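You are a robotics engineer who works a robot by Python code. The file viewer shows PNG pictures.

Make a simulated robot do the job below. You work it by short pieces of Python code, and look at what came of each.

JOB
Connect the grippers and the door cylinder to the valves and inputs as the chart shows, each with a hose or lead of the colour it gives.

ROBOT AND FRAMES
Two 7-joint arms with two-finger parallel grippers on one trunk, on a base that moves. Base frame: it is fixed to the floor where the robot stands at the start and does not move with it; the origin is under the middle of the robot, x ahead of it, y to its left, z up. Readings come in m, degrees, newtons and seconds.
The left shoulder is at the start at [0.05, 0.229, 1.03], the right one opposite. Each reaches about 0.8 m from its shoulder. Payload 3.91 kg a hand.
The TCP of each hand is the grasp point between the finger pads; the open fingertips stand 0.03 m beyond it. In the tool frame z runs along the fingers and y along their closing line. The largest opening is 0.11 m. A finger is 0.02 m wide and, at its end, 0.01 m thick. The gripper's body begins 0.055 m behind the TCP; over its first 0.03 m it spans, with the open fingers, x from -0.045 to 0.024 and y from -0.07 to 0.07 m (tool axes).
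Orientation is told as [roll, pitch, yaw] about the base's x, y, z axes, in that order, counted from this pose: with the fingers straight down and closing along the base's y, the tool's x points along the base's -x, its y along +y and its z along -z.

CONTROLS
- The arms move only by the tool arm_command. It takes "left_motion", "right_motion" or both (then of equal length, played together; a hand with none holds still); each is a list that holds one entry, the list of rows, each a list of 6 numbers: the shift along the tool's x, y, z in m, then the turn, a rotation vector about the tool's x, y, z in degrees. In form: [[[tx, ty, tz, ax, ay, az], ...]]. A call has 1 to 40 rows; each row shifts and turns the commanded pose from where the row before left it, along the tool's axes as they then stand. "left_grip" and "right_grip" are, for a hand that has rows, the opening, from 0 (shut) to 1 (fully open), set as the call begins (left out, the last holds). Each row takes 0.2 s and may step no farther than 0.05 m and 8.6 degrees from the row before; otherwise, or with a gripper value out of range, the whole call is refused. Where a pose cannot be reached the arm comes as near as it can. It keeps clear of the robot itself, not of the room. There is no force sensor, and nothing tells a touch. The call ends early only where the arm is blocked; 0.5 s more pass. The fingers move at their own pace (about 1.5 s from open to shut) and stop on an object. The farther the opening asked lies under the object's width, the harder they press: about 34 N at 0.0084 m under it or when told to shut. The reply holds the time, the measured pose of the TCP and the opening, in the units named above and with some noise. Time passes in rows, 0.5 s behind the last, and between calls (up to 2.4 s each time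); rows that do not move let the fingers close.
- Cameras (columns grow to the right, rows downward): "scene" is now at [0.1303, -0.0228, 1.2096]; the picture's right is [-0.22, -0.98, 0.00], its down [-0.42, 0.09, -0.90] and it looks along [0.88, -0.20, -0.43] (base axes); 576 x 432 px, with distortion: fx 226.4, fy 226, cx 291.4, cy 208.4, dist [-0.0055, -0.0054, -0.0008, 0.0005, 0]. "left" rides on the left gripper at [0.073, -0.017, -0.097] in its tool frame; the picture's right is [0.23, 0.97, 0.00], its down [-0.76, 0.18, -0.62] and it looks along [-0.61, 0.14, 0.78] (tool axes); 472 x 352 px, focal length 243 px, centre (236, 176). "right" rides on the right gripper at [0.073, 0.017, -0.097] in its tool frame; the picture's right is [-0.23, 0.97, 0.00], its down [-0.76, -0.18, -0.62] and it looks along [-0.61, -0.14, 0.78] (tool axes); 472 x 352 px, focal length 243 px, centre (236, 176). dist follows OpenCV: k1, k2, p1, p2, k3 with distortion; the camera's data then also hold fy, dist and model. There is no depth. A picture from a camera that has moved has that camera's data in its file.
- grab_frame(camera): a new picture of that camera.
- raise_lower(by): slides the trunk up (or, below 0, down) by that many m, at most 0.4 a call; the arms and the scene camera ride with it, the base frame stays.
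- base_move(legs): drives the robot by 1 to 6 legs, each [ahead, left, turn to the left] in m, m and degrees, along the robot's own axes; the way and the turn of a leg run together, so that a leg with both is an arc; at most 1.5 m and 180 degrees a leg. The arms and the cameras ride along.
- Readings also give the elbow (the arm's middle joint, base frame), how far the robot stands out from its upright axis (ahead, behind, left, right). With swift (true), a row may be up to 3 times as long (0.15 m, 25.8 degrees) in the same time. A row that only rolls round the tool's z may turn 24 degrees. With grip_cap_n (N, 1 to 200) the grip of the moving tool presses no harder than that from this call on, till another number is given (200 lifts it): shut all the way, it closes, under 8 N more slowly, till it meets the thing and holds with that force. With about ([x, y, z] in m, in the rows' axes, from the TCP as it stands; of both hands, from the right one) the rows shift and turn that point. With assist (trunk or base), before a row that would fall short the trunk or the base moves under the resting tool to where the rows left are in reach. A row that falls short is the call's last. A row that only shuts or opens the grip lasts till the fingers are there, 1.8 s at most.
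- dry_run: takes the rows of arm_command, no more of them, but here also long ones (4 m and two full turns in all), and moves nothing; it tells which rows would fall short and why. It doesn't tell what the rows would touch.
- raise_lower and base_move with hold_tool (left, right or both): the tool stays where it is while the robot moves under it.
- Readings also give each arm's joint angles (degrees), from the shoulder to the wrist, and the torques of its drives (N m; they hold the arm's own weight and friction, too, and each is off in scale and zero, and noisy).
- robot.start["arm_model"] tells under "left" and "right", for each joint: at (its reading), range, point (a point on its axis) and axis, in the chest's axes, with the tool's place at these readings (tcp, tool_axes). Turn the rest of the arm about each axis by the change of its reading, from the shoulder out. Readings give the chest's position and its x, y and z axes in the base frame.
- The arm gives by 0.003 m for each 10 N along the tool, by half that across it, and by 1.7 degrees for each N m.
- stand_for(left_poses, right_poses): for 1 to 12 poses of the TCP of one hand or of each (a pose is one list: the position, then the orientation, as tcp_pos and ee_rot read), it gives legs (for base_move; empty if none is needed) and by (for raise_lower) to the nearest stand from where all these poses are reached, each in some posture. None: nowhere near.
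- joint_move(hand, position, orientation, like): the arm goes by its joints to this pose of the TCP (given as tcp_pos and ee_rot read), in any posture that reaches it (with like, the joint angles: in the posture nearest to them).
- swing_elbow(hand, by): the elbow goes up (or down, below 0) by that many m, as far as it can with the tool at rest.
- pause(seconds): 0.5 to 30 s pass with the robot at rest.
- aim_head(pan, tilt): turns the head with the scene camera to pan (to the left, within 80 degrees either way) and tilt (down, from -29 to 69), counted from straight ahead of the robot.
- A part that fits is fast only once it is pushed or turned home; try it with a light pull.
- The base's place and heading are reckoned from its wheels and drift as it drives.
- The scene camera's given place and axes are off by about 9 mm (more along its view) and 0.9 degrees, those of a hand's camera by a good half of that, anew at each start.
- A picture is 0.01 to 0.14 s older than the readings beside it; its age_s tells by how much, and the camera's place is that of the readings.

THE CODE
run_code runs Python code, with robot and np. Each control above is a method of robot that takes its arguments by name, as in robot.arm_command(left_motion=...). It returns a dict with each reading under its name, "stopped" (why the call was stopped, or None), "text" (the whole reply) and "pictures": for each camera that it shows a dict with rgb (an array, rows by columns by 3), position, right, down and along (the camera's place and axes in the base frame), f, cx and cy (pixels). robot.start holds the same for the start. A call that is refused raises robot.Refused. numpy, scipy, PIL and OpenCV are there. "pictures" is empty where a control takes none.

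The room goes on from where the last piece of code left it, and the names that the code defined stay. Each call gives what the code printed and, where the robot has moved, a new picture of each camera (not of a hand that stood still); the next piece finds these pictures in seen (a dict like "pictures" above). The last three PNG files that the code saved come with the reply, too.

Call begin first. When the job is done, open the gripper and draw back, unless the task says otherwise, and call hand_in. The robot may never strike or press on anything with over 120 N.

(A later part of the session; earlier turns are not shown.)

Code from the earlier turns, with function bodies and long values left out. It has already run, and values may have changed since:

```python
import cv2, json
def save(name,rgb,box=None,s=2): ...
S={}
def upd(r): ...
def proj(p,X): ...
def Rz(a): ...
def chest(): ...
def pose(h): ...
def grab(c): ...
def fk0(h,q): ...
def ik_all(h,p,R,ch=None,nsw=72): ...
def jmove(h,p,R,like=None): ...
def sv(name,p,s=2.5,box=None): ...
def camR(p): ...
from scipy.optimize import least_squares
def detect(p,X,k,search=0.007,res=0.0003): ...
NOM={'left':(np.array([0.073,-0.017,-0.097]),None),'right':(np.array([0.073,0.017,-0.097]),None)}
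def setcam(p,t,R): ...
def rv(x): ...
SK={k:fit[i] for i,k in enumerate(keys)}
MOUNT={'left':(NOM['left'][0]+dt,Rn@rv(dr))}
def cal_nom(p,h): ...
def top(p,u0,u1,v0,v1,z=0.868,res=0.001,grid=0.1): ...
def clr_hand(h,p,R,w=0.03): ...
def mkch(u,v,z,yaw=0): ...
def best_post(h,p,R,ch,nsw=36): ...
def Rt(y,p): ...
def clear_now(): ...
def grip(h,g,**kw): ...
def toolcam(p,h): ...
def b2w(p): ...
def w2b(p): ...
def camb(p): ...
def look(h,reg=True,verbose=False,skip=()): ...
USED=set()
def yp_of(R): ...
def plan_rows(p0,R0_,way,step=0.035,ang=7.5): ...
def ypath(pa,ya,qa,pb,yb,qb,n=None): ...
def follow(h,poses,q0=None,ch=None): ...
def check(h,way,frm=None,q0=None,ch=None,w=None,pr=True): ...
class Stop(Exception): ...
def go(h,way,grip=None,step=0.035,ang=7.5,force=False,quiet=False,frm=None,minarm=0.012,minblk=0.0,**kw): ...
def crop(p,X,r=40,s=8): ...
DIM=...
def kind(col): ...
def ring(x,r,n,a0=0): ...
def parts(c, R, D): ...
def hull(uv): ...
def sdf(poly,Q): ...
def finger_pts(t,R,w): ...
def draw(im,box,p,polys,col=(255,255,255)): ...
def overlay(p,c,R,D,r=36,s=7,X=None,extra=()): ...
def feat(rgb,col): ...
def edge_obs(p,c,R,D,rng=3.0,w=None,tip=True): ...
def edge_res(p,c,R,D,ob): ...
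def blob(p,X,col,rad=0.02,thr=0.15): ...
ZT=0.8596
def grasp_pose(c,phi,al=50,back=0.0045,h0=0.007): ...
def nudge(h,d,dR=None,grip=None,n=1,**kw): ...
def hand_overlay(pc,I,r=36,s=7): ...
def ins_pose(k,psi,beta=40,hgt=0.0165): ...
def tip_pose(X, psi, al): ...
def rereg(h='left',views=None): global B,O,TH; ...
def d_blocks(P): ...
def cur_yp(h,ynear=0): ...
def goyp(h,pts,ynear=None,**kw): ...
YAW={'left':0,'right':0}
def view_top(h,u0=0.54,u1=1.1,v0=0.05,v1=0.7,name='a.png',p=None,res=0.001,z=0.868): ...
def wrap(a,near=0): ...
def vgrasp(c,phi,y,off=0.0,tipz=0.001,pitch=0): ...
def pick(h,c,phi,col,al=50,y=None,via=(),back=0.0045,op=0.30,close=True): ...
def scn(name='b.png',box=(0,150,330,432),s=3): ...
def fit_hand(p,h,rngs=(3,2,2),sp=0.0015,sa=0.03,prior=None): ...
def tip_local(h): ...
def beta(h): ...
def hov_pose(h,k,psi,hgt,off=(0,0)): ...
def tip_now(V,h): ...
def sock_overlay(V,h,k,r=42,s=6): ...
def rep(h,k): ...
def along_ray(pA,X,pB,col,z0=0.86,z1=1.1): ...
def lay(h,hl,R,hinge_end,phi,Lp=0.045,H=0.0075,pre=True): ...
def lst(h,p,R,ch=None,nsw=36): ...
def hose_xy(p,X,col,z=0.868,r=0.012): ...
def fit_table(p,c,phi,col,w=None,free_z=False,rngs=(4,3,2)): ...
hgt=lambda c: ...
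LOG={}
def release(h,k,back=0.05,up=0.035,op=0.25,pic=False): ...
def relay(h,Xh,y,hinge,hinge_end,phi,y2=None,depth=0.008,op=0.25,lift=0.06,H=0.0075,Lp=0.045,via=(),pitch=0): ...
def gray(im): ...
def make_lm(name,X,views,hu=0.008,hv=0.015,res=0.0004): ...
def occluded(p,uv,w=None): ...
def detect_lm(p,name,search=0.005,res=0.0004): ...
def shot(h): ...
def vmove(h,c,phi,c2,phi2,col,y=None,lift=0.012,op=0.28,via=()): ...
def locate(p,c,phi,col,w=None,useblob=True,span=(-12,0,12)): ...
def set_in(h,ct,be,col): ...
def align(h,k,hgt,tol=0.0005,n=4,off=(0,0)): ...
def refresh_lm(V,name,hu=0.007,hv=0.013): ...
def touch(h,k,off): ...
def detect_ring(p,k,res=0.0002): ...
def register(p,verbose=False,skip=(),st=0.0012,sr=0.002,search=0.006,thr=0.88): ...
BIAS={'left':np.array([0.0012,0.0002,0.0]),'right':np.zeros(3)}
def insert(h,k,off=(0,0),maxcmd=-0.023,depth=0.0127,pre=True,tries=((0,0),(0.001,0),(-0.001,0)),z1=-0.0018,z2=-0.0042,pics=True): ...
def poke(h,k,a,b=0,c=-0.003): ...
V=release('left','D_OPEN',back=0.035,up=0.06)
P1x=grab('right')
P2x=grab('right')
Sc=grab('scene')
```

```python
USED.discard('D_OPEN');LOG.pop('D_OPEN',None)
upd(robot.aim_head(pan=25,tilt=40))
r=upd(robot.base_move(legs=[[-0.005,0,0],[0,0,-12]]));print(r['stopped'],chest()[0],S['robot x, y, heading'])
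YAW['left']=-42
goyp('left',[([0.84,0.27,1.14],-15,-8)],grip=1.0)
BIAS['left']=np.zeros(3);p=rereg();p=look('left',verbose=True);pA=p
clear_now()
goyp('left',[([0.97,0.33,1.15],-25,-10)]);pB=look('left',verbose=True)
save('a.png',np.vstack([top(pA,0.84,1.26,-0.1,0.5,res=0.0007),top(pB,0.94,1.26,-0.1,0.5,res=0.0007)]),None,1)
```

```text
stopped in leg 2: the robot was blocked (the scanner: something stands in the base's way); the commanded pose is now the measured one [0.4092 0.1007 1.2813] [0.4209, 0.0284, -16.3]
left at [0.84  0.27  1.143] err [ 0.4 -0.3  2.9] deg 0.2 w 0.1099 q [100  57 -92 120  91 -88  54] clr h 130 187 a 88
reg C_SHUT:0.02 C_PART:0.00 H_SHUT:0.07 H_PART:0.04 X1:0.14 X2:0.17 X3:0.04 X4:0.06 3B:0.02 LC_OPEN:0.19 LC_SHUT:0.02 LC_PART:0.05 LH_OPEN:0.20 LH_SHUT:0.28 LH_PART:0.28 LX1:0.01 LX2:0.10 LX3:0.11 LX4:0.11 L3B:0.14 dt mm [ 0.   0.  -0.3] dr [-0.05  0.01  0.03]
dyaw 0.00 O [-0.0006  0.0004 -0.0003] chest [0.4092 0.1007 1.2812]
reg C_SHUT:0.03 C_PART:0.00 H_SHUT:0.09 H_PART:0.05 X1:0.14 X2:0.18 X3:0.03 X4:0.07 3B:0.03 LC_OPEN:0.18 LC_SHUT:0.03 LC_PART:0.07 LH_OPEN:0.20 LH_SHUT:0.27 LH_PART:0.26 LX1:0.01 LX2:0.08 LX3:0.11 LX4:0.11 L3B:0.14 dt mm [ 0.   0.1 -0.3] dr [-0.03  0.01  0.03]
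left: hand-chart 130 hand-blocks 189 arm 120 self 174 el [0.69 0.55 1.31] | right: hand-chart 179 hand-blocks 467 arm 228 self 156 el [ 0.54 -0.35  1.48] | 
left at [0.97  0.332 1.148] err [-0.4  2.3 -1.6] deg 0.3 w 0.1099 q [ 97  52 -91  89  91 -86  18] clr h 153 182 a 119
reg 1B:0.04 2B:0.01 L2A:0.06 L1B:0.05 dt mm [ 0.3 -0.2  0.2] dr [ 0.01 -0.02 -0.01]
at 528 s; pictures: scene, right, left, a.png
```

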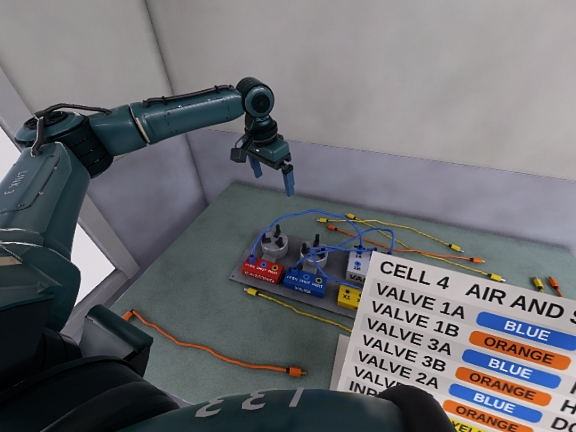

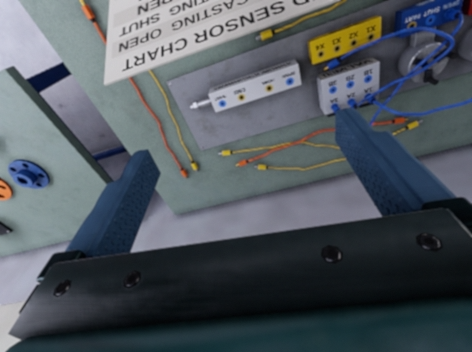

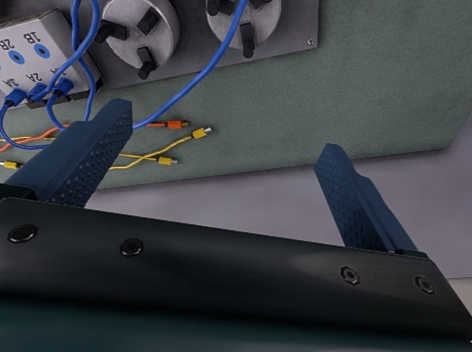

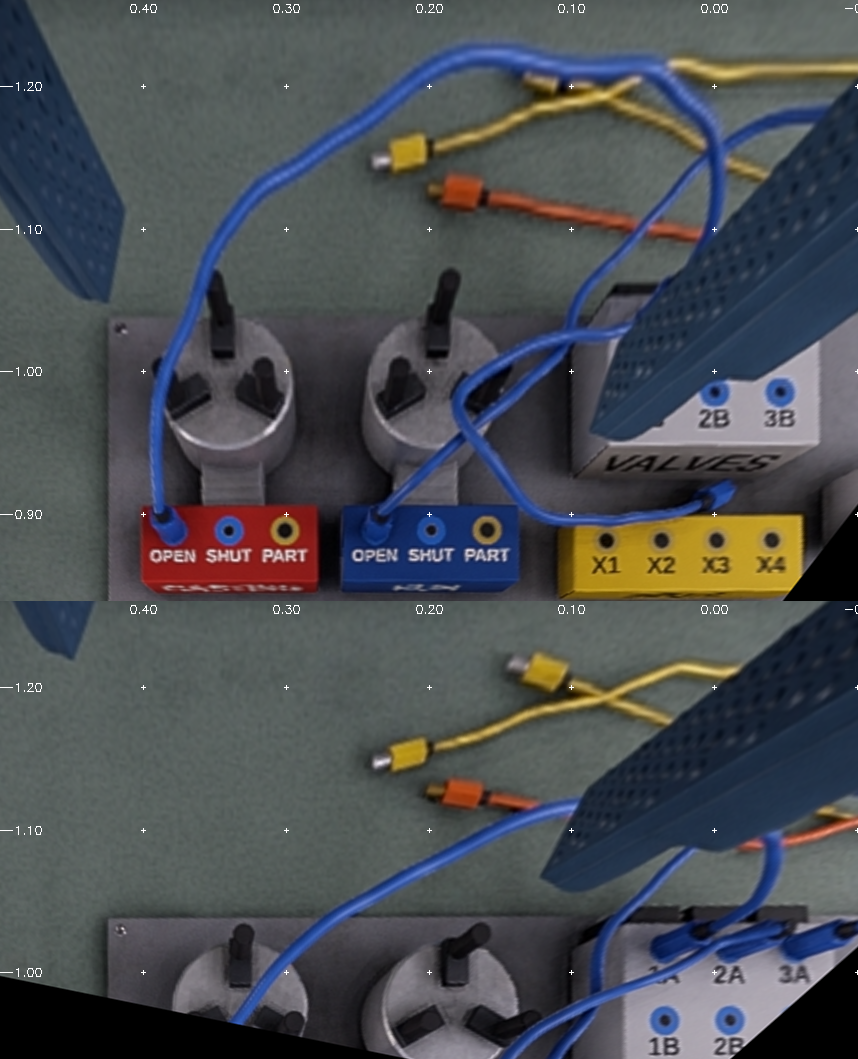

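```python
for X in([0.99,0.385],[1.07,0.355],[1.13,0.315],[1.17,0.255],[1.21,0.195],[1.215,0.13]):
    X=hose_xy(pA,X,'blue',r=0.008);print(X,along_ray(pA,X,pB,'blue',z0=0.93,z1=1.1))
def slant(c,psi,al,H,flip=0,clear=0.001):
    R=Rt(psi,-al) if not flip else Rt(psi+180,al);a=np.radians(al)
    loc=np.array([0.01 if not flip else -0.01,0,0.03]);X=np.array([c[0],c[1],ZT+clear])
    return X-R@loc+Rz(psi)@[0.001,0,0],R
for nm,c in(('H',[1.152,0.215]),('E',[1.126,0.177])):
  for dz in(0,-0.05):
    ch=chest();ch=(ch[0]+[0,0,dz],ch[1])
    for psi in(0,-15,-30,-45):
        s='%s dz%.2f psi%d:'%(nm,dz,psi)
        for al in(25,30,35,40,45):
            p,R=slant(c,psi,al,0.008);b=best_post('left',p,R,ch,18)
            if b: s+=' [al%d j4 %.0f h%.0f/%.0f]'%(al,b[4][3],clr_hand('left',p,R,0.05)[1]*1e3,clr_hand('left',*slant(c,psi,al,0.008,1),0.05)[1]*1e3)
        print(s)
```

```text
[0.9902 0.3857 0.868 ] []
[1.0696 0.3557 0.868 ] [(array([0.957 , 0.3277, 0.9965]), 17)]
[1.13  0.315 0.868] [(array([0.9793, 0.3   , 1.0122]), 16)]
[1.1695 0.2546 0.868 ] [(array([0.9976, 0.2643, 1.0167]), 14), (array([0.9132, 0.269 , 1.0897]), 8), (array([0.9034, 0.2696, 1.0982]), 4)]
[1.2113 0.1957 0.868 ] [(array([1.0115, 0.2318, 1.025 ]), 17), (array([0.9361, 0.2454, 1.0842]), 10), (array([0.924 , 0.2476, 1.0937]), 4)]
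[1.2161 0.1303 0.868 ] [(array([1.03  , 0.1901, 1.0127]), 2), (array([0.9682, 0.2099, 1.0607]), 6), (array([0.9425, 0.2181, 1.0807]), 14), (array([0.9354, 0.2204, 1.0862]), 4), (array([0.9177, 0.2261, 1.1   ]), 1)]
H dz0.00 psi0: [al40 j4 27 h-19/20] [al45 j4 34 h-24/10]
H dz0.00 psi-15: [al40 j4 28 h-11/20] [al45 j4 35 h-14/14]
H dz0.00 psi-30: [al40 j4 14 h19/20] [al45 j4 26 h14/16]
H dz0.00 psi-45:
H dz-0.05 psi0: [al30 j4 21 h-6/22] [al35 j4 34 h-13/21] [al40 j4 42 h-19/20] [al45 j4 47 h-24/10]
H dz-0.05 psi-15: [al30 j4 22 h-2/22] [al35 j4 35 h-7/21] [al40 j4 43 h-11/20] [al45 j4 48 h-14/14]
H dz-0.05 psi-30: [al35 j4 28 h21/21] [al40 j4 37 h19/20] [al45 j4 42 h14/16]
H dz-0.05 psi-45: [al40 j4 14 h16/20] [al45 j4 24 h11/19]
E dz0.00 psi0: [al30 j4 19 h-11/22] [al35 j4 32 h-15/16] [al40 j4 39 h-18/6] [al45 j4 44 h-20/-5]
E dz0.00 psi-15: [al30 j4 23 h-31/22] [al35 j4 35 h-38/18] [al40 j4 42 h-44/7] [al45 j4 46 h-49/-7]
E dz0.00 psi-30: [al30 j4 14 h-20/21] [al35 j4 30 h-23/10] [al40 j4 37 h-26/-1] [al45 j4 42 h-27/-10]
E dz0.00 psi-45: [al40 j4 21 h10/0] [al45 j4 28 h3/-6]
E dz-0.05 psi0: [al25 j4 24 h-6/22] [al30 j4 37 h-11/22] [al35 j4 45 h-15/16] [al40 j4 51 h-18/6] [al45 j4 55 h-20/-5]
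E dz-0.05 psi-15: [al25 j4 27 h-21/22] [al30 j4 39 h-31/22] [al35 j4 47 h-38/18] [al40 j4 53 h-44/7] [al45 j4 57 h-49/-7]
E dz-0.05 psi-30: [al25 j4 21 h-14/22] [al30 j4 35 h-20/21] [al35 j4 43 h-23/10] [al40 j4 49 h-26/-1] [al45 j4 53 h-27/-10]
E dz-0.05 psi-45: [al30 j4 23 h10/15] [al35 j4 33 h9/9] [al40 j4 39 h10/0] [al45 j4 43 h3/-6]
at 528 s; pictures: none, as the robot has not moved
```

```python
goyp('left',[([0.86,0.42,1.16],-100,0),([0.90,0.40,1.18],-180,10)],step=0.03)
r=upd(robot.raise_lower(by=-0.05));print(r['stopped'],chest()[0]);clear_now()
gp,gR=slant([1.152,0.215],-15,34,0.008,1)
pts=[([1.05,0.30,1.08],-195,30),(gp+[-0.005,0,0.14],-195,34),(gp,-195,34)]
goyp('left',pts,test=True)
```

```text
left at [0.901 0.399 1.18 ] err [ 0.7 -0.9 -0.1] deg 0.4 w 0.1099 q [ 100   68  -87  106   90  -93 -137] clr h 256 186 a 71
None [0.4091 0.1005 1.2346]
left: hand-chart 259 hand-blocks 167 arm 82 self 194 el [0.64 0.59 1.26] | right: hand-chart 130 hand-blocks 441 arm 204 self 156 el [ 0.53 -0.35  1.43] | 
check: rows 15 hand-chart 256 hand-blocks 21 arm 64 self 79 ikerr 0.0 qend [  72.   15.  -92.   34.   75.  -39. -163.]
every row is in reach
at 534 s; pictures: scene, right, left
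```

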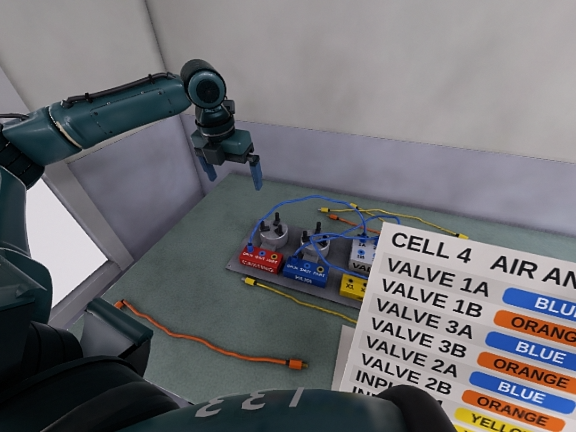

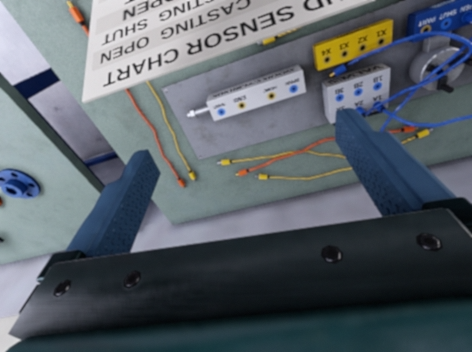

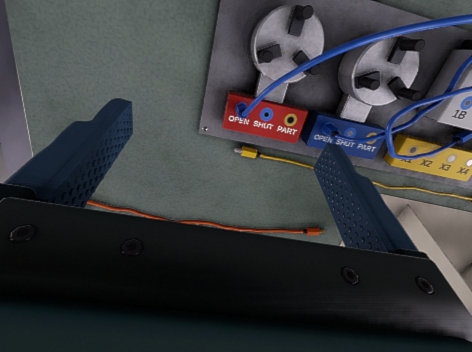

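```python
DIM['lead'].update(Lb=0.0233,Rc=0.0093,Lt=0.0115,rt=0.0045,Lo=0.0075,ro=0.0042,ro2=0.0028,H=0.0085)
goyp('left',pts[:2],grip=0.5,step=0.025)
V0=look('left')
goyp('left',[(gp+[0,0,0.035],-195,34)],step=0.015)
V=look('left');Sc=grab('scene')
c,phi,ql=locate(V,[1.152,0.215,0.8681],100,'yellow',S['left_gripper_width']);print(c,phi,ql)
save('a.png',np.hstack([overlay(V,c,Rz(phi),DIM['lead'],42,6),cv2.resize(Sc['rgb'][160:286,240:430],(760,504),interpolation=cv2.INTER_CUBIC)]),None,1)
```

```text
left at [1.141 0.218 1.032] err [1.5 1.  0.5] deg 0.3 w 0.0549 q [  86   24  -90   53   74  -55 -155] clr h 256 106 a 91
left at [1.141 0.216 0.926] err [-3.3 -1.   0.1] deg 0.2 w 0.0549 q [  76   19  -91   43   72  -44 -157] clr h 297 48 a 96
[1.1553 0.2162 0.8681] 105.02643189667015 (104, 0.27)
at 540 s; pictures: scene, left, a.png
```

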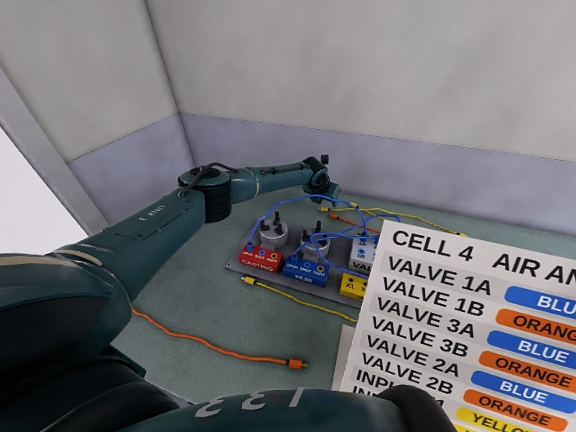

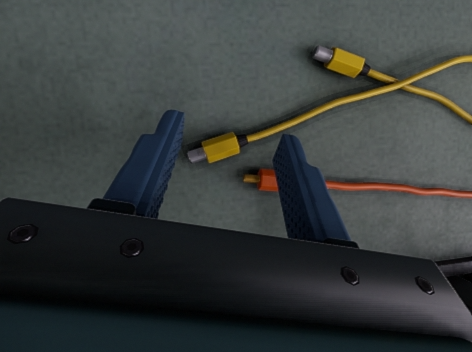

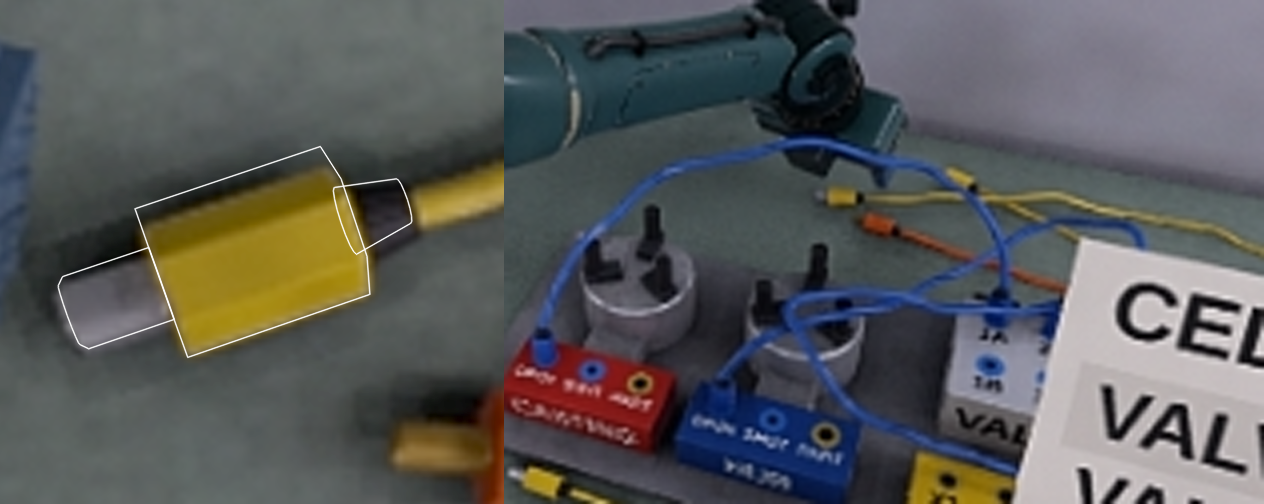

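```python
DIM['lead'].update(Rc=0.0082,H=0.0075)
c,phi,ql=fit_table(V,[1.1545,0.2162,0.8671],105,'yellow');print(c,phi,ql)
gp,gR=slant(c+[0.002,0.002,0],-15,34,0.008,1)
nudge('left',gp-V['tool'][0],n=3);V1=look('left');print(grip('left',0))
nudge('left',[0,0,0.03],n=2);V2=look('left')
save('a.png',np.hstack([V1['rgb'][60:230,120:350],V2['rgb'][60:230,120:350]]),None,2.5)
```

```text
[1.1543 0.2158 0.8671] 104.39246877032382 (102, 0.13)
0.0306
at 543 s; pictures: scene, left, a.png
```

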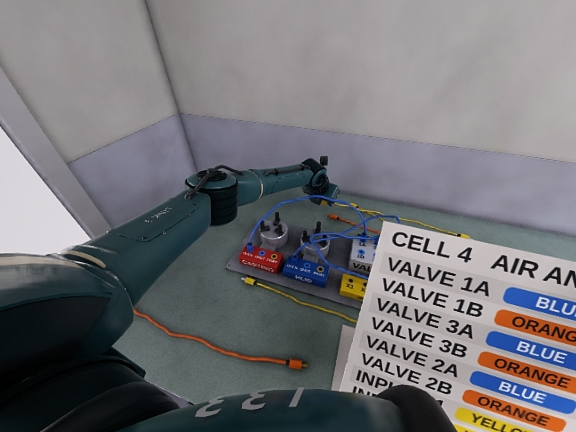

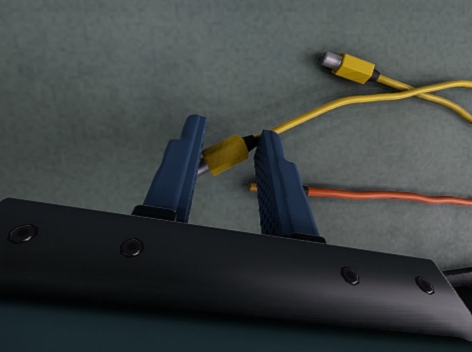

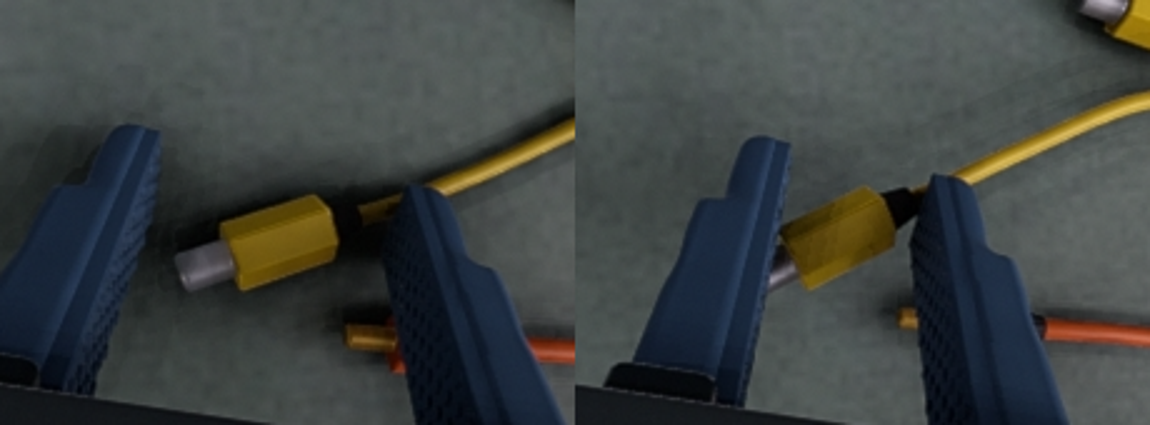

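```python
p,R=pose('left')
pts=[([1.13,0.25,0.97],-195,34),([1.10,0.42,0.97],-180,30),([1.02,0.57,0.95],-170,20)]
goyp('left',pts,step=0.02);V1=look('left');print(S['left_gripper_width'])
pts=[([0.88,0.61,0.93],-150,10),([0.76,0.62,0.915],-130,5)]
goyp('left',pts,step=0.02);print(S['left_gripper_width'])
Sc=scn('a.png',(100,160,430,350),3)
```

```text
left at [1.022 0.571 0.951] err [1.7 0.8 0.5] deg 0.3 w 0.0306 q [  79   63  -92   63   84  -58 -161] clr h 309 50 a 98
0.0306
left at [0.759 0.621 0.913] err [-0.7  1.  -2.5] deg 0.4 w 0.0306 q [  68  100  -95  103   83  -61 -119] clr h 469 21 a 36
0.0306
at 552 s; pictures: scene, left, a.png
```

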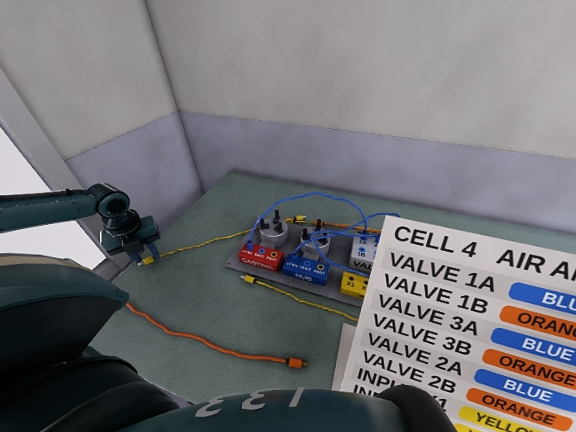

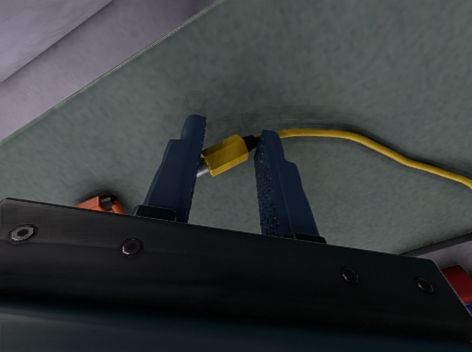

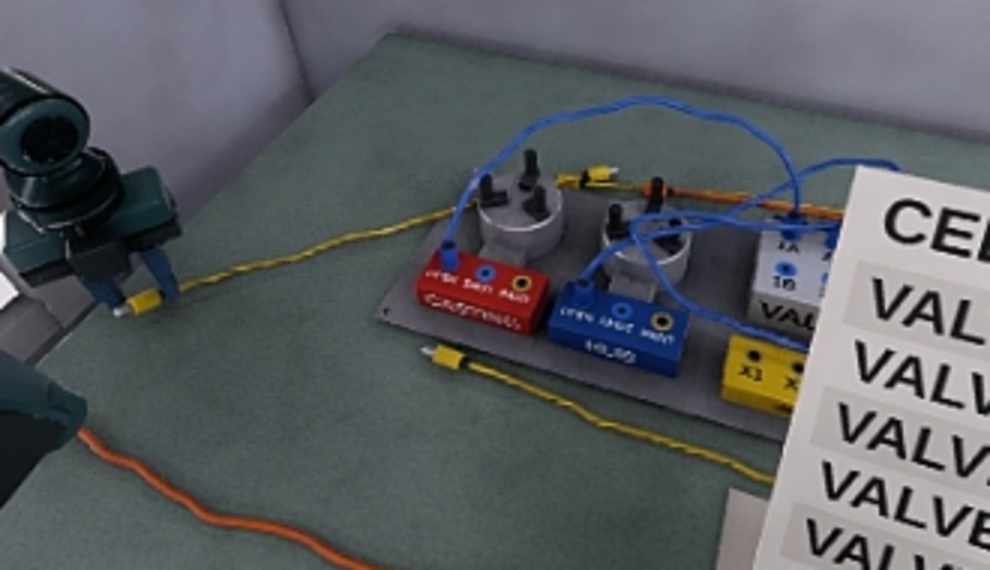

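```python
p,R=pose('left')
goyp('left',[([0.72,0.615,0.905],-125,3)],step=0.015);nudge('left',[0,0,0.892-pose('left')[0][2]],n=2)
grip('left',0.55)
goyp('left',[([0.73,0.60,0.97],-125,0),([0.85,0.45,1.12],-160,15),([1.03,0.33,1.12],-185,30)],grip=1.0)
p=look('left',verbose=True);pr=cal_nom(grab('right'),'right')
save('a.png',np.vstack([top(p,0.95,1.25,-0.05,0.6,res=0.0006),cv2.resize(top(pr,0.95,1.25,-0.5,0.4,res=0.001),(1084,361))]),None,1)
```

```text
left at [0.719 0.614 0.904] err [-1.3 -0.6 -0.6] deg 0.1 w 0.0306 q [  65  104  -98  108   83  -57 -113] clr h 462 20 a 37
left at [1.032 0.329 1.117] err [ 1.6 -1.1 -2.9] deg 0.6 w 0.11 q [  83   50  -71   90   67  -81 -141] clr h 263 23 a 39
reg L3B:0.01 dt mm [ 0. -0.  0.] dr [-0. -0.  0.]
at 559 s; pictures: scene, left, a.png
```

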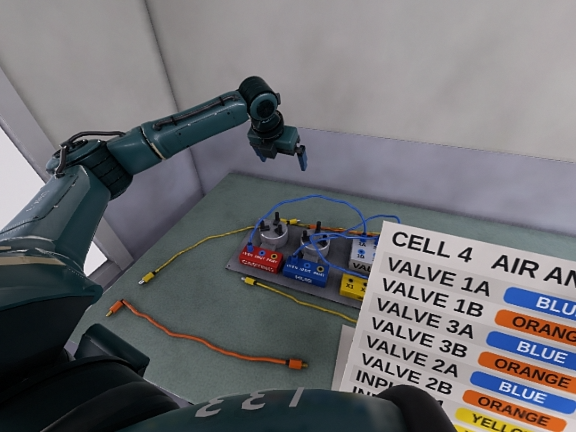

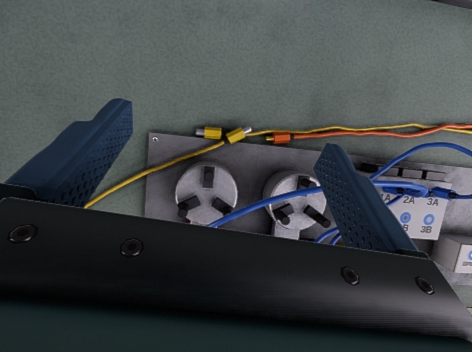

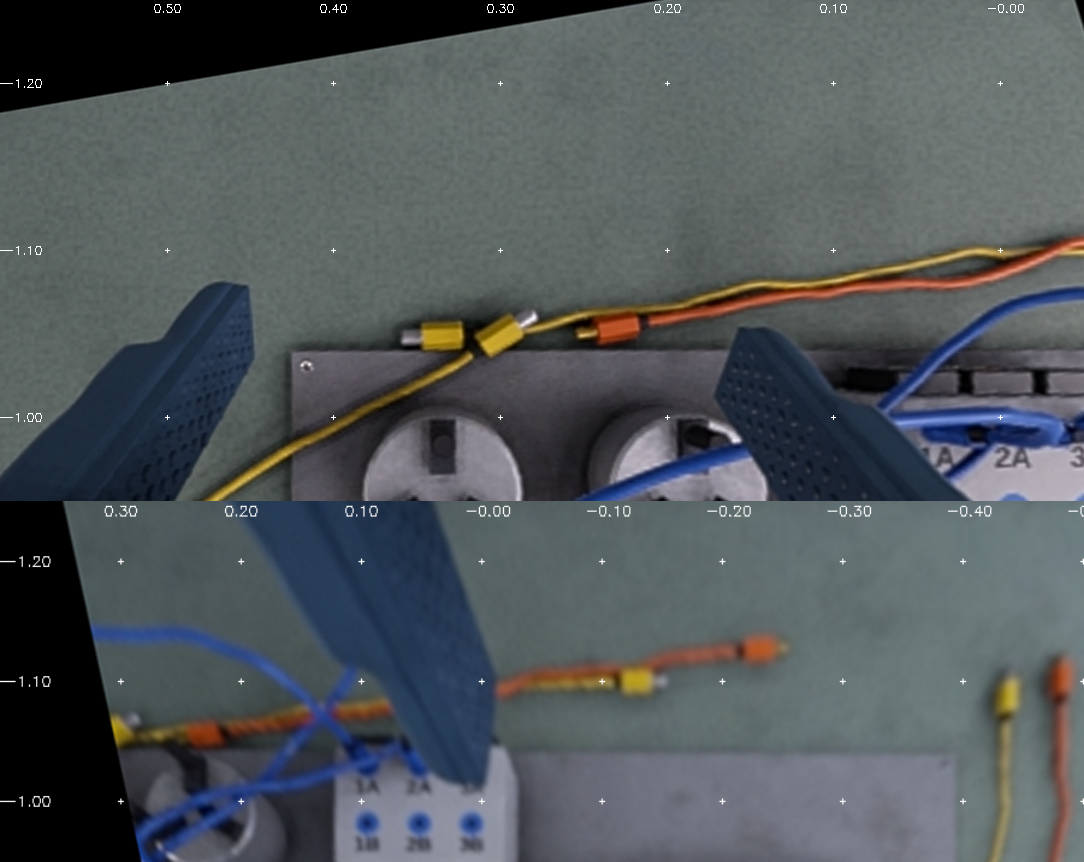

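```python
def cable_pinch(h,X,y,col,via=(),zc=None,op=0.25,look_r=0.012):
    z=ZT+0.0007+0.03 if zc is None else zc
    goyp(h,list(via)+[([X[0],X[1],z+0.04],y,0)],grip=op,quiet=True)
    V=look(h);Y=hose_xy(V,X,col,z=z-0.028,r=look_r);print('cable',Y)
    d=Y[:2]-np.array(X[:2]);n=Rz(y)[:2,1];Y=np.array(X[:2])+n*(d@n)
    nudge(h,np.array([Y[0],Y[1],z])-V['tool'][0],n=3);w=grip(h,0);print('pinch',w);return w
w=cable_pinch('left',[0.963,0.452],-150+0,'yellow',via=[([0.98,0.47,1.08],-200,5)]) if False else None
print(top(p,0.9,1.0,0.4,0.55).shape,[hose_xy(p,X,'yellow',z=0.863,r=0.008) for X in([0.975,0.432],[0.952,0.472])])
```

```text
(101, 151, 3) [array([0.9763, 0.4324, 0.863 ]), array([0.9513, 0.4716, 0.863 ])]
at 559 s; pictures: none, as the robot has not moved
```

```python
w=cable_pinch('left',[0.955,0.466],-58,'yellow',via=[([0.96,0.50,1.09],-150,5),([0.955,0.48,1.03],-58,0)])
goyp('left',[([0.96,0.475,0.905],-58,0),([0.975,0.62,0.905],-50,0)],step=0.015)
nudge('left',[0,0,-0.012]);grip('left',0.3)
goyp('left',[([0.975,0.61,0.97],-50,0),([0.97,0.50,1.08],-120,5),([1.02,0.40,1.10],-180,20)],grip=1.0)
p=look('left',verbose=True)
save('a.png',top(p,0.92,1.2,0.1,0.68,res=0.0006),None,1)
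```

```text
cable [0.9542 0.4664 0.8623]
pinch 0.0032
left at [0.975 0.617 0.908] err [-0.5 -2.8  2.9] deg 0.7 w 0.0032 q [ 65  54 -69  39  80 -79 -61] clr h 412 35 a 68
left at [1.021 0.401 1.101] err [1.4 1.2 1.1] deg 0.1 w 0.11 q [  84   55  -72   83   74  -85 -148] clr h 324 41 a 74
reg C_PART:0.02 H_SHUT:0.07 L1B:0.04 L2B:0.09 dt mm [-0.1 -0.6  0. ] dr [-0.01 -0.01 -0.  ]
at 575 s; pictures: scene, left, a.png
```

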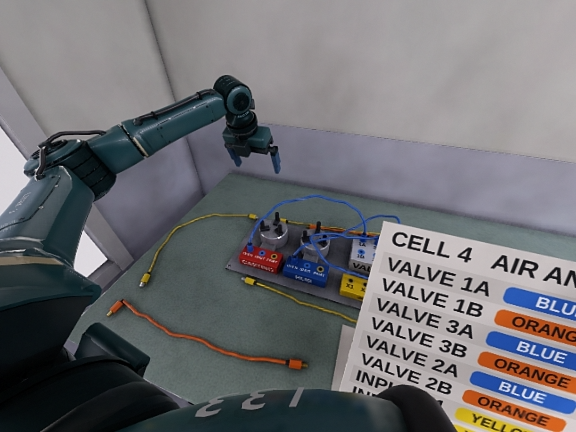

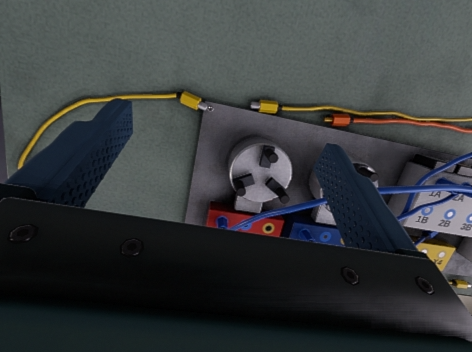

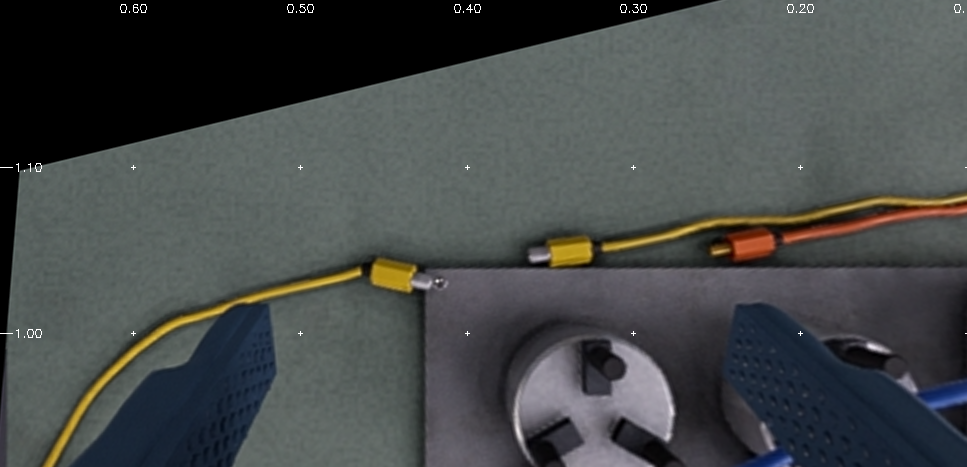

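```python
goyp('left',[([0.90,0.45,1.17],-120,5),([0.84,0.48,1.17],-20,-5)])
r=upd(robot.raise_lower(by=0.048));print(chest()[0])
r=upd(robot.base_move(legs=[[0,0,5.9],[-0.005,-0.20,0]]));print(r['stopped'],chest()[0],S['robot x, y, heading'])
YAW['left']=-15;BIAS['left']=np.zeros(3)
goyp('left',[([0.83,0.26,1.14],-15,-8)]);p=rereg();clear_now()
upd(robot.aim_head(pan=0,tilt=40))
for nm,pp,R in [('over',[0.84,-0.30,1.30],Rt(0,0)),('side',[0.85,-0.42,1.10],Rt(40,0)),('ins',*ins_pose('D_OPEN',90)),('shut',*ins_pose('D_SHUT',90))]:
    b=best_post('right',np.array(pp),R,chest());print(nm,b and (np.round(b[:4],3),np.round(b[4]),np.round(b[5],2)))
print(S['right_joint angles'],pose('right')[0])
YAW['right']=0
goyp('right',[([0.80,-0.45,1.33],0,-10),([0.82,-0.48,1.15],20,0),([0.85,-0.42,1.10],40,0)],test=True)
```

```text
left at [0.839 0.48  1.171] err [-0.8 -0.1  0.5] deg 0.5 w 0.11 q [  89   81  -65  106   96 -108   13] clr h 317 145 a 52
[0.4074 0.1008 1.2774]
None [ 0.4019 -0.0967  1.2784] [0.3804, -0.1655, -10.0]
left at [0.83  0.257 1.139] err [-0.  -2.9 -1. ] deg 0.3 w 0.11 q [ 86  74 -76 111  90 -93  22] clr h 117 190 a 179
reg C_SHUT:0.01 C_PART:0.02 H_SHUT:0.06 H_PART:0.04 X1:0.12 X2:0.18 X3:0.04 X4:0.07 LC_OPEN:0.16 LC_SHUT:0.02 LC_PART:0.08 LH_OPEN:0.24 LH_SHUT:0.25 LH_PART:0.26 LX1:0.05 LX2:0.05 LX3:0.11 LX4:0.23 dt mm [ 1.4 -2.1  0.3] dr [-0.01 -0.21  0.32]
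dyaw -0.32 O [-0.0006  0.003   0.    ] chest [ 0.4012 -0.0962  1.2781]
left: hand-chart 113 hand-blocks 189 arm 175 self 202 el [0.56 0.42 1.28] | right: hand-chart 182 hand-blocks 451 arm 212 self 155 el [ 0.58 -0.53  1.48] | 
over (array([ 0.062,  0.197,  0.138, 22.084]), array([ 143.,   37., -125.,   94.,  130.,  -90.,   44.]), array([ 0.61, -0.5 ,  1.48]))
side (array([ 0.063,  0.122,  0.186, 27.591]), array([ 100.,   63., -101.,  103.,   94.,  -87.,   -1.]), array([ 0.6 , -0.59,  1.3 ]))
ins (array([ 0.047,  0.042,  0.112, 51.493]), array([ 66.,  28., -87.,  78., 103., -49., -54.]), array([ 0.71, -0.46,  1.16]))
shut (array([ 0.066,  0.127,  0.156, 55.585]), array([ 61.,  48., -79.,  78., -67.,  59., 104.]), array([ 0.65, -0.54,  1.17]))
[-31.2, 135.6, 67.7, 90.8, -48.9, 110.6, -134.6] [ 0.7823 -0.3444  1.401 ]
check: rows 14 hand-chart 75 hand-blocks 198 arm 123 self 166 ikerr 25.8 qend [ -66.  119.   62.  105.  -83.   80. -172.]
right hand would fall short: row 12, 13, 14 (row 12: joint 1, 7 at its end (1 is at the shoulder); short by 0.009 m and 3.0 degrees; another posture of the arm reaches the last pose; with assist the robot looks for a place from which the rows are in reach)
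at 587 s; pictures: scene, right, left
```

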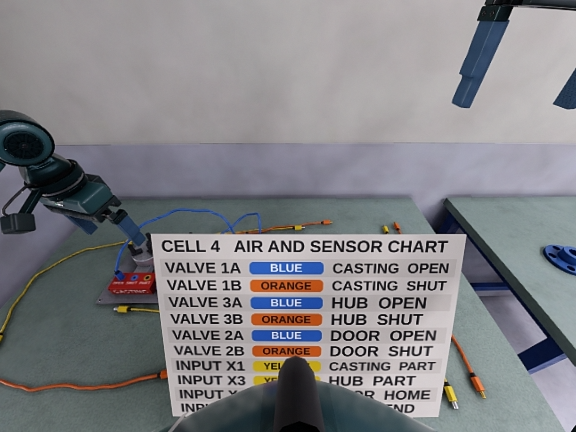

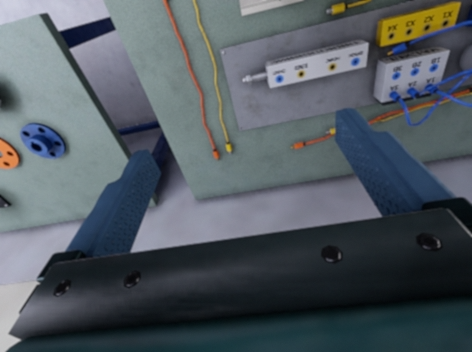

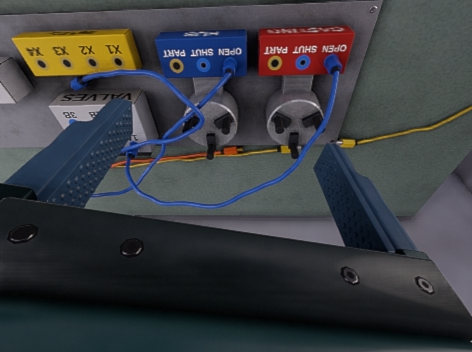

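```python
pts=[([0.66,-0.62,1.38],0,-15),([0.55,-0.78,1.30],-30,-25)]
goyp('right',pts,test=True);goyp('right',pts)
tp,tR=np.array([0.60,-0.78,1.30]),Rt(-30,-40)
c=[s for s in ik_all('right',tp,tR,chest(),36) if s[0][1]<90 and s[0][5]<0 and s[0][0]>0]
for s in c[::3]: print(np.round(s[0]),np.round(s[1],2))
```

```text
check: rows 16 hand-chart 173 hand-blocks 448 arm 213 self 167 ikerr 41.9 qend [  94.  118.  -47.   93.  -94.  110. -172.]
right hand would fall short: row 10, 13, 14, 15, 16 (row 10: joint 6, 7 at its end (1 is at the shoulder); short by 0.02 m and 1.0 degrees; another posture of the arm reaches the last pose; with assist the robot looks for a place from which the rows are in reach)
Traceback (most recent call last):
  File "code105", line 3, in <module>
    goyp('right',pts,test=True);goyp('right',pts)
                                ~~~~^^^^^^^^^^^^^
  File "code34", line 16, in goyp
    try: return go(h,way,**kw)
                ~~^^^^^^^^^^^^
  File "code24", line 12, in go
    if 'every row is in reach' not in d['text']: raise Stop(d['text'])
                                                 ^^^^^^^^^^^^^^^^^^^^^
Stop: right hand would fall short: row 10, 13, 14, 15, 16 (row 10: joint 6, 7 at its end (1 is at the shoulder); short by 0.02 m and 1.0 degrees; another posture of the arm reaches the last pose; with assist the robot looks for a place from which the rows are in reach)
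at 587 s; pictures: scene
```

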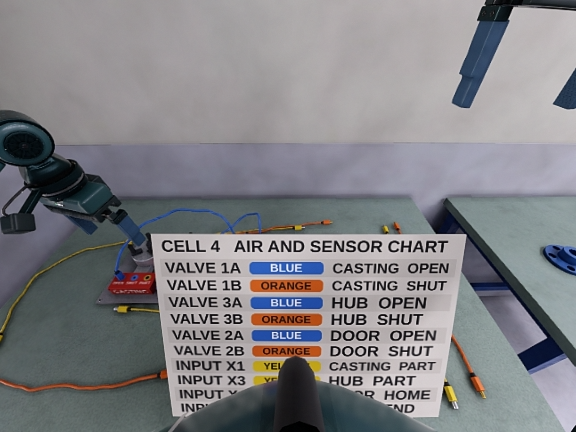

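```python
def qway(h,q0,q1,n):
    c,C=chest();w=[]
    for i in range(1,n+1):
        P,R,_,_=fk0(h,np.array(q0)+(np.array(q1)-np.array(q0))*i/n);w.append((c+C@P,C@R))
    return w
q0=S['right_joint angles'];q1=[-31,95,67,85,-49,8,60]
way=qway('right',q0,q1,30);print(way[-1][0],way[-1][1][:,2]);check('right',way)
go('right',way,step=0.045,ang=8.4)
c,C=chest()
for ql in ([60,80,-30,85,60,-20,-50],):
    P,R,pts,_=fk0('right',ql);print(c+C@P,(C@R)[:,2],(C@R)[:,0],c+C@pts[3])
print(pose('right'))
```

```text
[ 0.8846 -0.6416  1.5845] [0.8647 0.0767 0.4965]
check: rows 60 hand-chart 184 hand-blocks 322 arm 212 self 157 ikerr 0.0 qend [-11.  96.  45.  85. -31.   6.  45.]
right at [ 0.884 -0.642  1.583] err [-0.1 -0.5 -2. ] deg 0.3 w 0.1099 q [ -9  96  42  85 -30   6  44] clr h 184 322 a 212
[ 0.96   -0.6756  1.4427] [ 0.9738 -0.1287  0.1878] [-0.0549 -0.9333 -0.3549] [ 0.5127 -0.6303  1.2613]
(array([ 0.8845, -0.6421,  1.5825]), array([[ 0.139 ,  0.485 ,  0.8634],
       [-0.9856,  0.1521,  0.0732],
       [-0.0958, -0.8612,  0.4992]]))
at 600 s; pictures: scene, right
```

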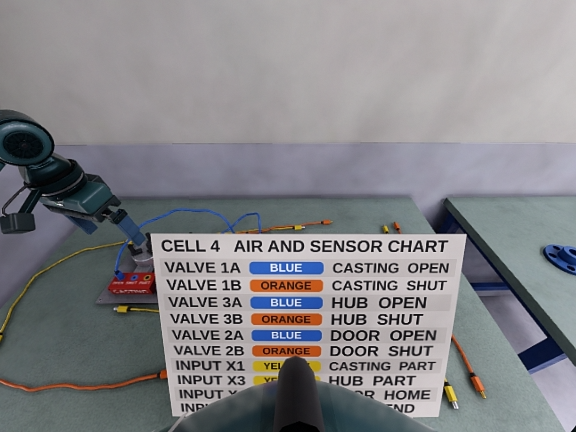

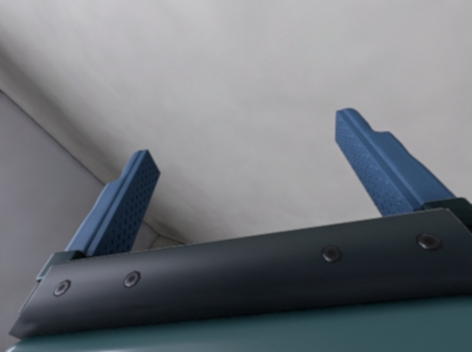

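```python
ql=[85,78,-60,85,75,-25,-50];c,C=chest();P,R,pts,_=fk0('right',ql);tp,tR=c+C@P,C@R;print(tp,tR[:,2])
jmove('right',tp,tR,like=ql)
```

```text
[ 0.9942 -0.6166  1.4075] [0.9999 0.0144 0.0062]
right J at [ 0.9951 -0.617   1.4074] err mm [ 0.9 -0.3 -0.1] deg 0.0 q [74.9, 77.1, -48.8, 85.3, 73.8, -26.1, -51.3]
at 604 s; pictures: scene, right
```

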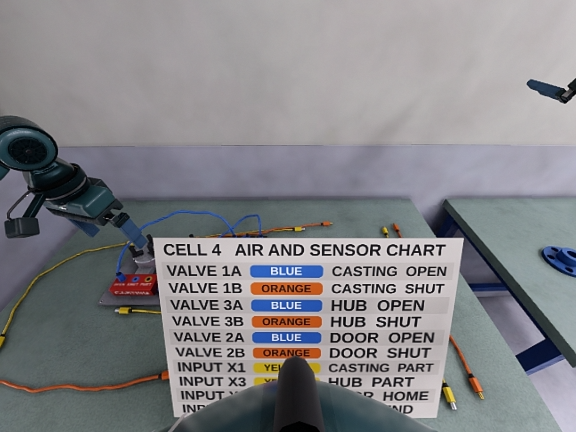

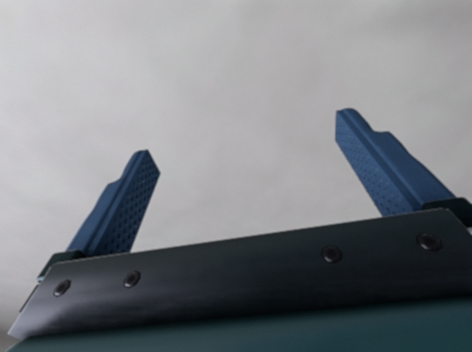

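```python
way=qway('right',S['right_joint angles'],[98,72,-90,100,90,-87,10],24);print(way[-1][0]);go('right',way,step=0.045,ang=8.4)
YAW['right']=cur_yp('right')[0];print(cur_yp('right'))
CR=[]
for pts in ([([0.86,-0.40,1.12],30,0)],[([0.88,-0.28,1.08],20,5)],[([0.90,-0.30,1.08],90,0)],[([0.90,-0.32,1.02],90,-30)],[([0.91,-0.20,1.06],80,-20)],[([0.92,-0.25,1.03],125,-5)],[([0.90,-0.27,1.0],55,-10)],[([0.90,-0.33,1.06],30,0),([0.92,-0.27,1.04],-40,15)]):
    try: goyp('right',pts,quiet=True)
    except Stop as e: print(pts,e);continue
    p=look('right',False);CR.append(p)
    print(np.round(p['tool'][0],3),S['right_joint angles'],[k for k in SK if k not in USED and (detect(p,SK[k],k,0.012) or (0,0))[1]>0.85])
clear_now()
```

```text
[ 0.8696 -0.489   1.1525]
right at [ 0.869 -0.488  1.152] err [-1.   1.4 -0.6] deg 0.3 w 0.1099 q [ 75  70 -62 101  84 -95  10] clr h 131 245 a 177
(np.float64(18.227056762200636), np.float64(-10.400000000000002))
[ 0.862 -0.399  1.119] [76.4, 57.6, -67.4, 101.4, 84.6, -102.0, 11.6] ['D_OPEN', 'D_SHUT']
[ 0.88  -0.28   1.083] [75.2, 37.1, -71.1, 93.2, 81.6, -104.4, 33.4] ['X4', 'D_OPEN', 'D_END', 'D_SHUT']
[ 0.899 -0.3    1.08 ] [76.0, 40.7, -73.0, 92.9, 79.7, -98.1, -40.3] ['X4', 'D_OPEN', 'D_HOME', 'D_END', 'D_SHUT']
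[ 0.901 -0.32   1.019] [59.4, 50.8, -63.8, 87.1, 97.4, -75.3, -61.9] ['X3', 'X4', '3B', 'D_OPEN', 'D_HOME', 'D_END', 'D_SHUT']
[ 0.91  -0.199  1.058] [70.0, 34.5, -70.4, 91.3, 82.8, -80.3, -27.2] ['X1', 'X2', 'X3', 'X4', '1B', '2B', '3B', 'D_OPEN', 'D_HOME']
[ 0.919 -0.25   1.031] [73.8, 31.9, -77.0, 82.2, 80.6, -91.1, -76.8] ['X4', '2B', '3B', 'D_OPEN', 'D_HOME', 'D_END', 'D_SHUT']
[ 0.899 -0.268  1.001] [65.5, 41.1, -73.7, 94.8, 72.8, -81.1, -4.2] ['D_OPEN', 'D_HOME', 'D_END', 'D_SHUT']
[ 0.92  -0.27   1.038] [69.5, 30.7, -66.9, 73.5, 84.4, -99.4, 79.9] ['D_END', 'D_SHUT']
left: hand-chart 114 hand-blocks 192 arm 178 self 201 el [0.56 0.42 1.28] | right: hand-chart 108 hand-blocks 115 arm 58 self 120 el [ 0.71 -0.47  1.19] |
at 625 s; pictures: scene, right
```

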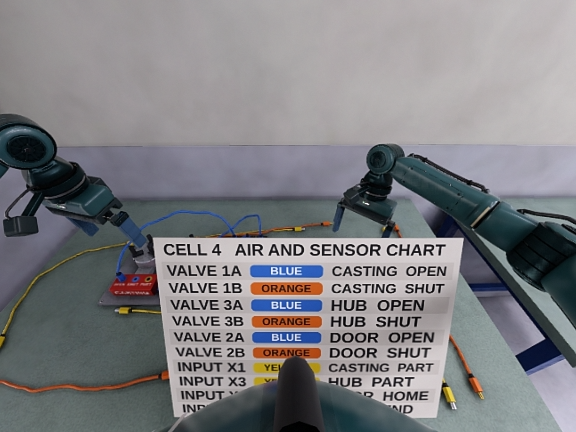

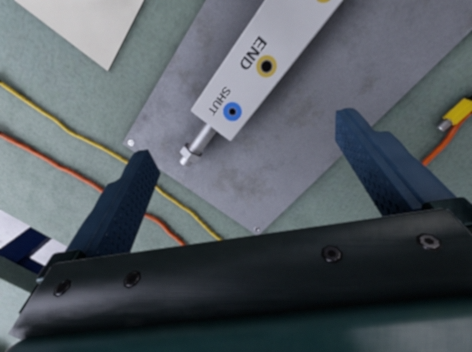

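```python
def fit_mount(CR,m0,search):
    OB=[]
    for i,p in enumerate(CR):
        t,R=p['tool_read'];q=setcam(p,t+R@m0[0],R@m0[1])
        for k in SK:
            if k in USED: continue
            d=detect(q,SK[k],k,search)
            if d and d[1]>0.85: OB.append((i,k,d[0]))
    N=len(CR);ks=sorted({o[1] for o in OB})
    def un(x): return x[:3],x[3:6],x[6:9],x[9:9+6*N].reshape(N,6),x[9+6*N:].reshape(-1,3)
    def cams(x):
        dt,dr,b,dp,dX=un(x);out=[]
        for i,p in enumerate(CR):
            t,R=p['tool_read'];t2=t+b+dp[i,:3];R2=R@rv(dp[i,3:]);q=setcam(p,t2+R2@(m0[0]+dt),R2@m0[1]@rv(dr));q['tool']=(t2,R2);out.append(q)
        return out
    def res(x):
        dt,dr,b,dp,dX=un(x);C=cams(x)
        return np.concatenate([(m0[0]+dt-NOM['right'][0])/0.004,dr/0.015,b/[0.002,0.002,0.0005],(dp[:,:3]/0.0006).ravel(),(dp[:,3:]/0.0012).ravel(),dX.ravel()/0.0002]+[(proj(C[i],SK[k]+dX[ks.index(k)])-uv)/0.12 for i,k,uv in OB])
    s=least_squares(res,np.zeros(9+6*N+3*len(ks)),loss='soft_l1',x_scale=1e-3);dt,dr,b,dp,dX=un(s.x)
    e=s.fun[-2*len(OB):]*0.12;print(len(OB),'rms',e.std(),'mount',m0[0]+dt,np.degrees(dr),'bias',b*1e3,'sd',np.sqrt(np.diag(np.linalg.inv(s.jac.T@s.jac)))[:3]*1e3,{k:np.round(d*1e3,2) for k,d in zip(ks,dX) if k[0]=='D'})
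    return (m0[0]+dt,m0[1]@rv(dr)),b,cams(s.x)
m,b,CRc=fit_mount(CR,MOUNT['right'],0.012);m,b,CRc=fit_mount(CR,m,0.005)
MOUNT['right']=m;BIAS['right']=b.copy()
goyp('right',[([0.86,-0.42,1.04],30,0)],quiet=True)
ims=[]
for g in (0.6,0.15):
    w=grip('right',g);p=toolcam(shot('right'),'right')
    s=6;im=cv2.resize(p['rgb'],None,fx=s,fy=s,interpolation=cv2.INTER_CUBIC)
    for sy in(-1,1):
        pts=proj(p,np.array([[0.01,sy*w/2,0],[0.01,sy*w/2,0.03],[-0.01,sy*w/2,0.03],[-0.01,sy*w/2,0]]))*s
        cv2.polylines(im,[np.int32(pts)],False,(255,255,0),1)
    ims.append(im[100*s:170*s,150*s:330*s][::-1,::-1])
save('a.png',np.vstack(ims),None,1)
```

```text
40 rms 1.577487333567203 mount [ 0.0766  0.0147 -0.0958] [-0.3641  0.4003 -0.4348] bias [ 1.5988 -0.4209 -0.1252] sd [0.5074 0.4411 0.7899] {'D_END': array([0.02, 0.01, 0.03]), 'D_HOME': array([-0.03, -0.  , -0.03]), 'D_OPEN': array([-0.13, -0.08, -0.01]), 'D_SHUT': array([ 0.06,  0.01, -0.01])}
40 rms 0.042706701299616776 mount [ 0.0766  0.0146 -0.0958] [0.0025 0.0285 0.0048] bias [ 1.6031 -0.4886 -0.1206] sd [0.4929 0.4258 0.7892] {'D_END': array([ 0.03, -0.01,  0.03]), 'D_HOME': array([-0.02,  0.01, -0.03]), 'D_OPEN': array([-0.12,  0.02,  0.  ]), 'D_SHUT': array([ 0.08, -0.01, -0.01])}
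at 630 s; pictures: scene, right, a.png
```

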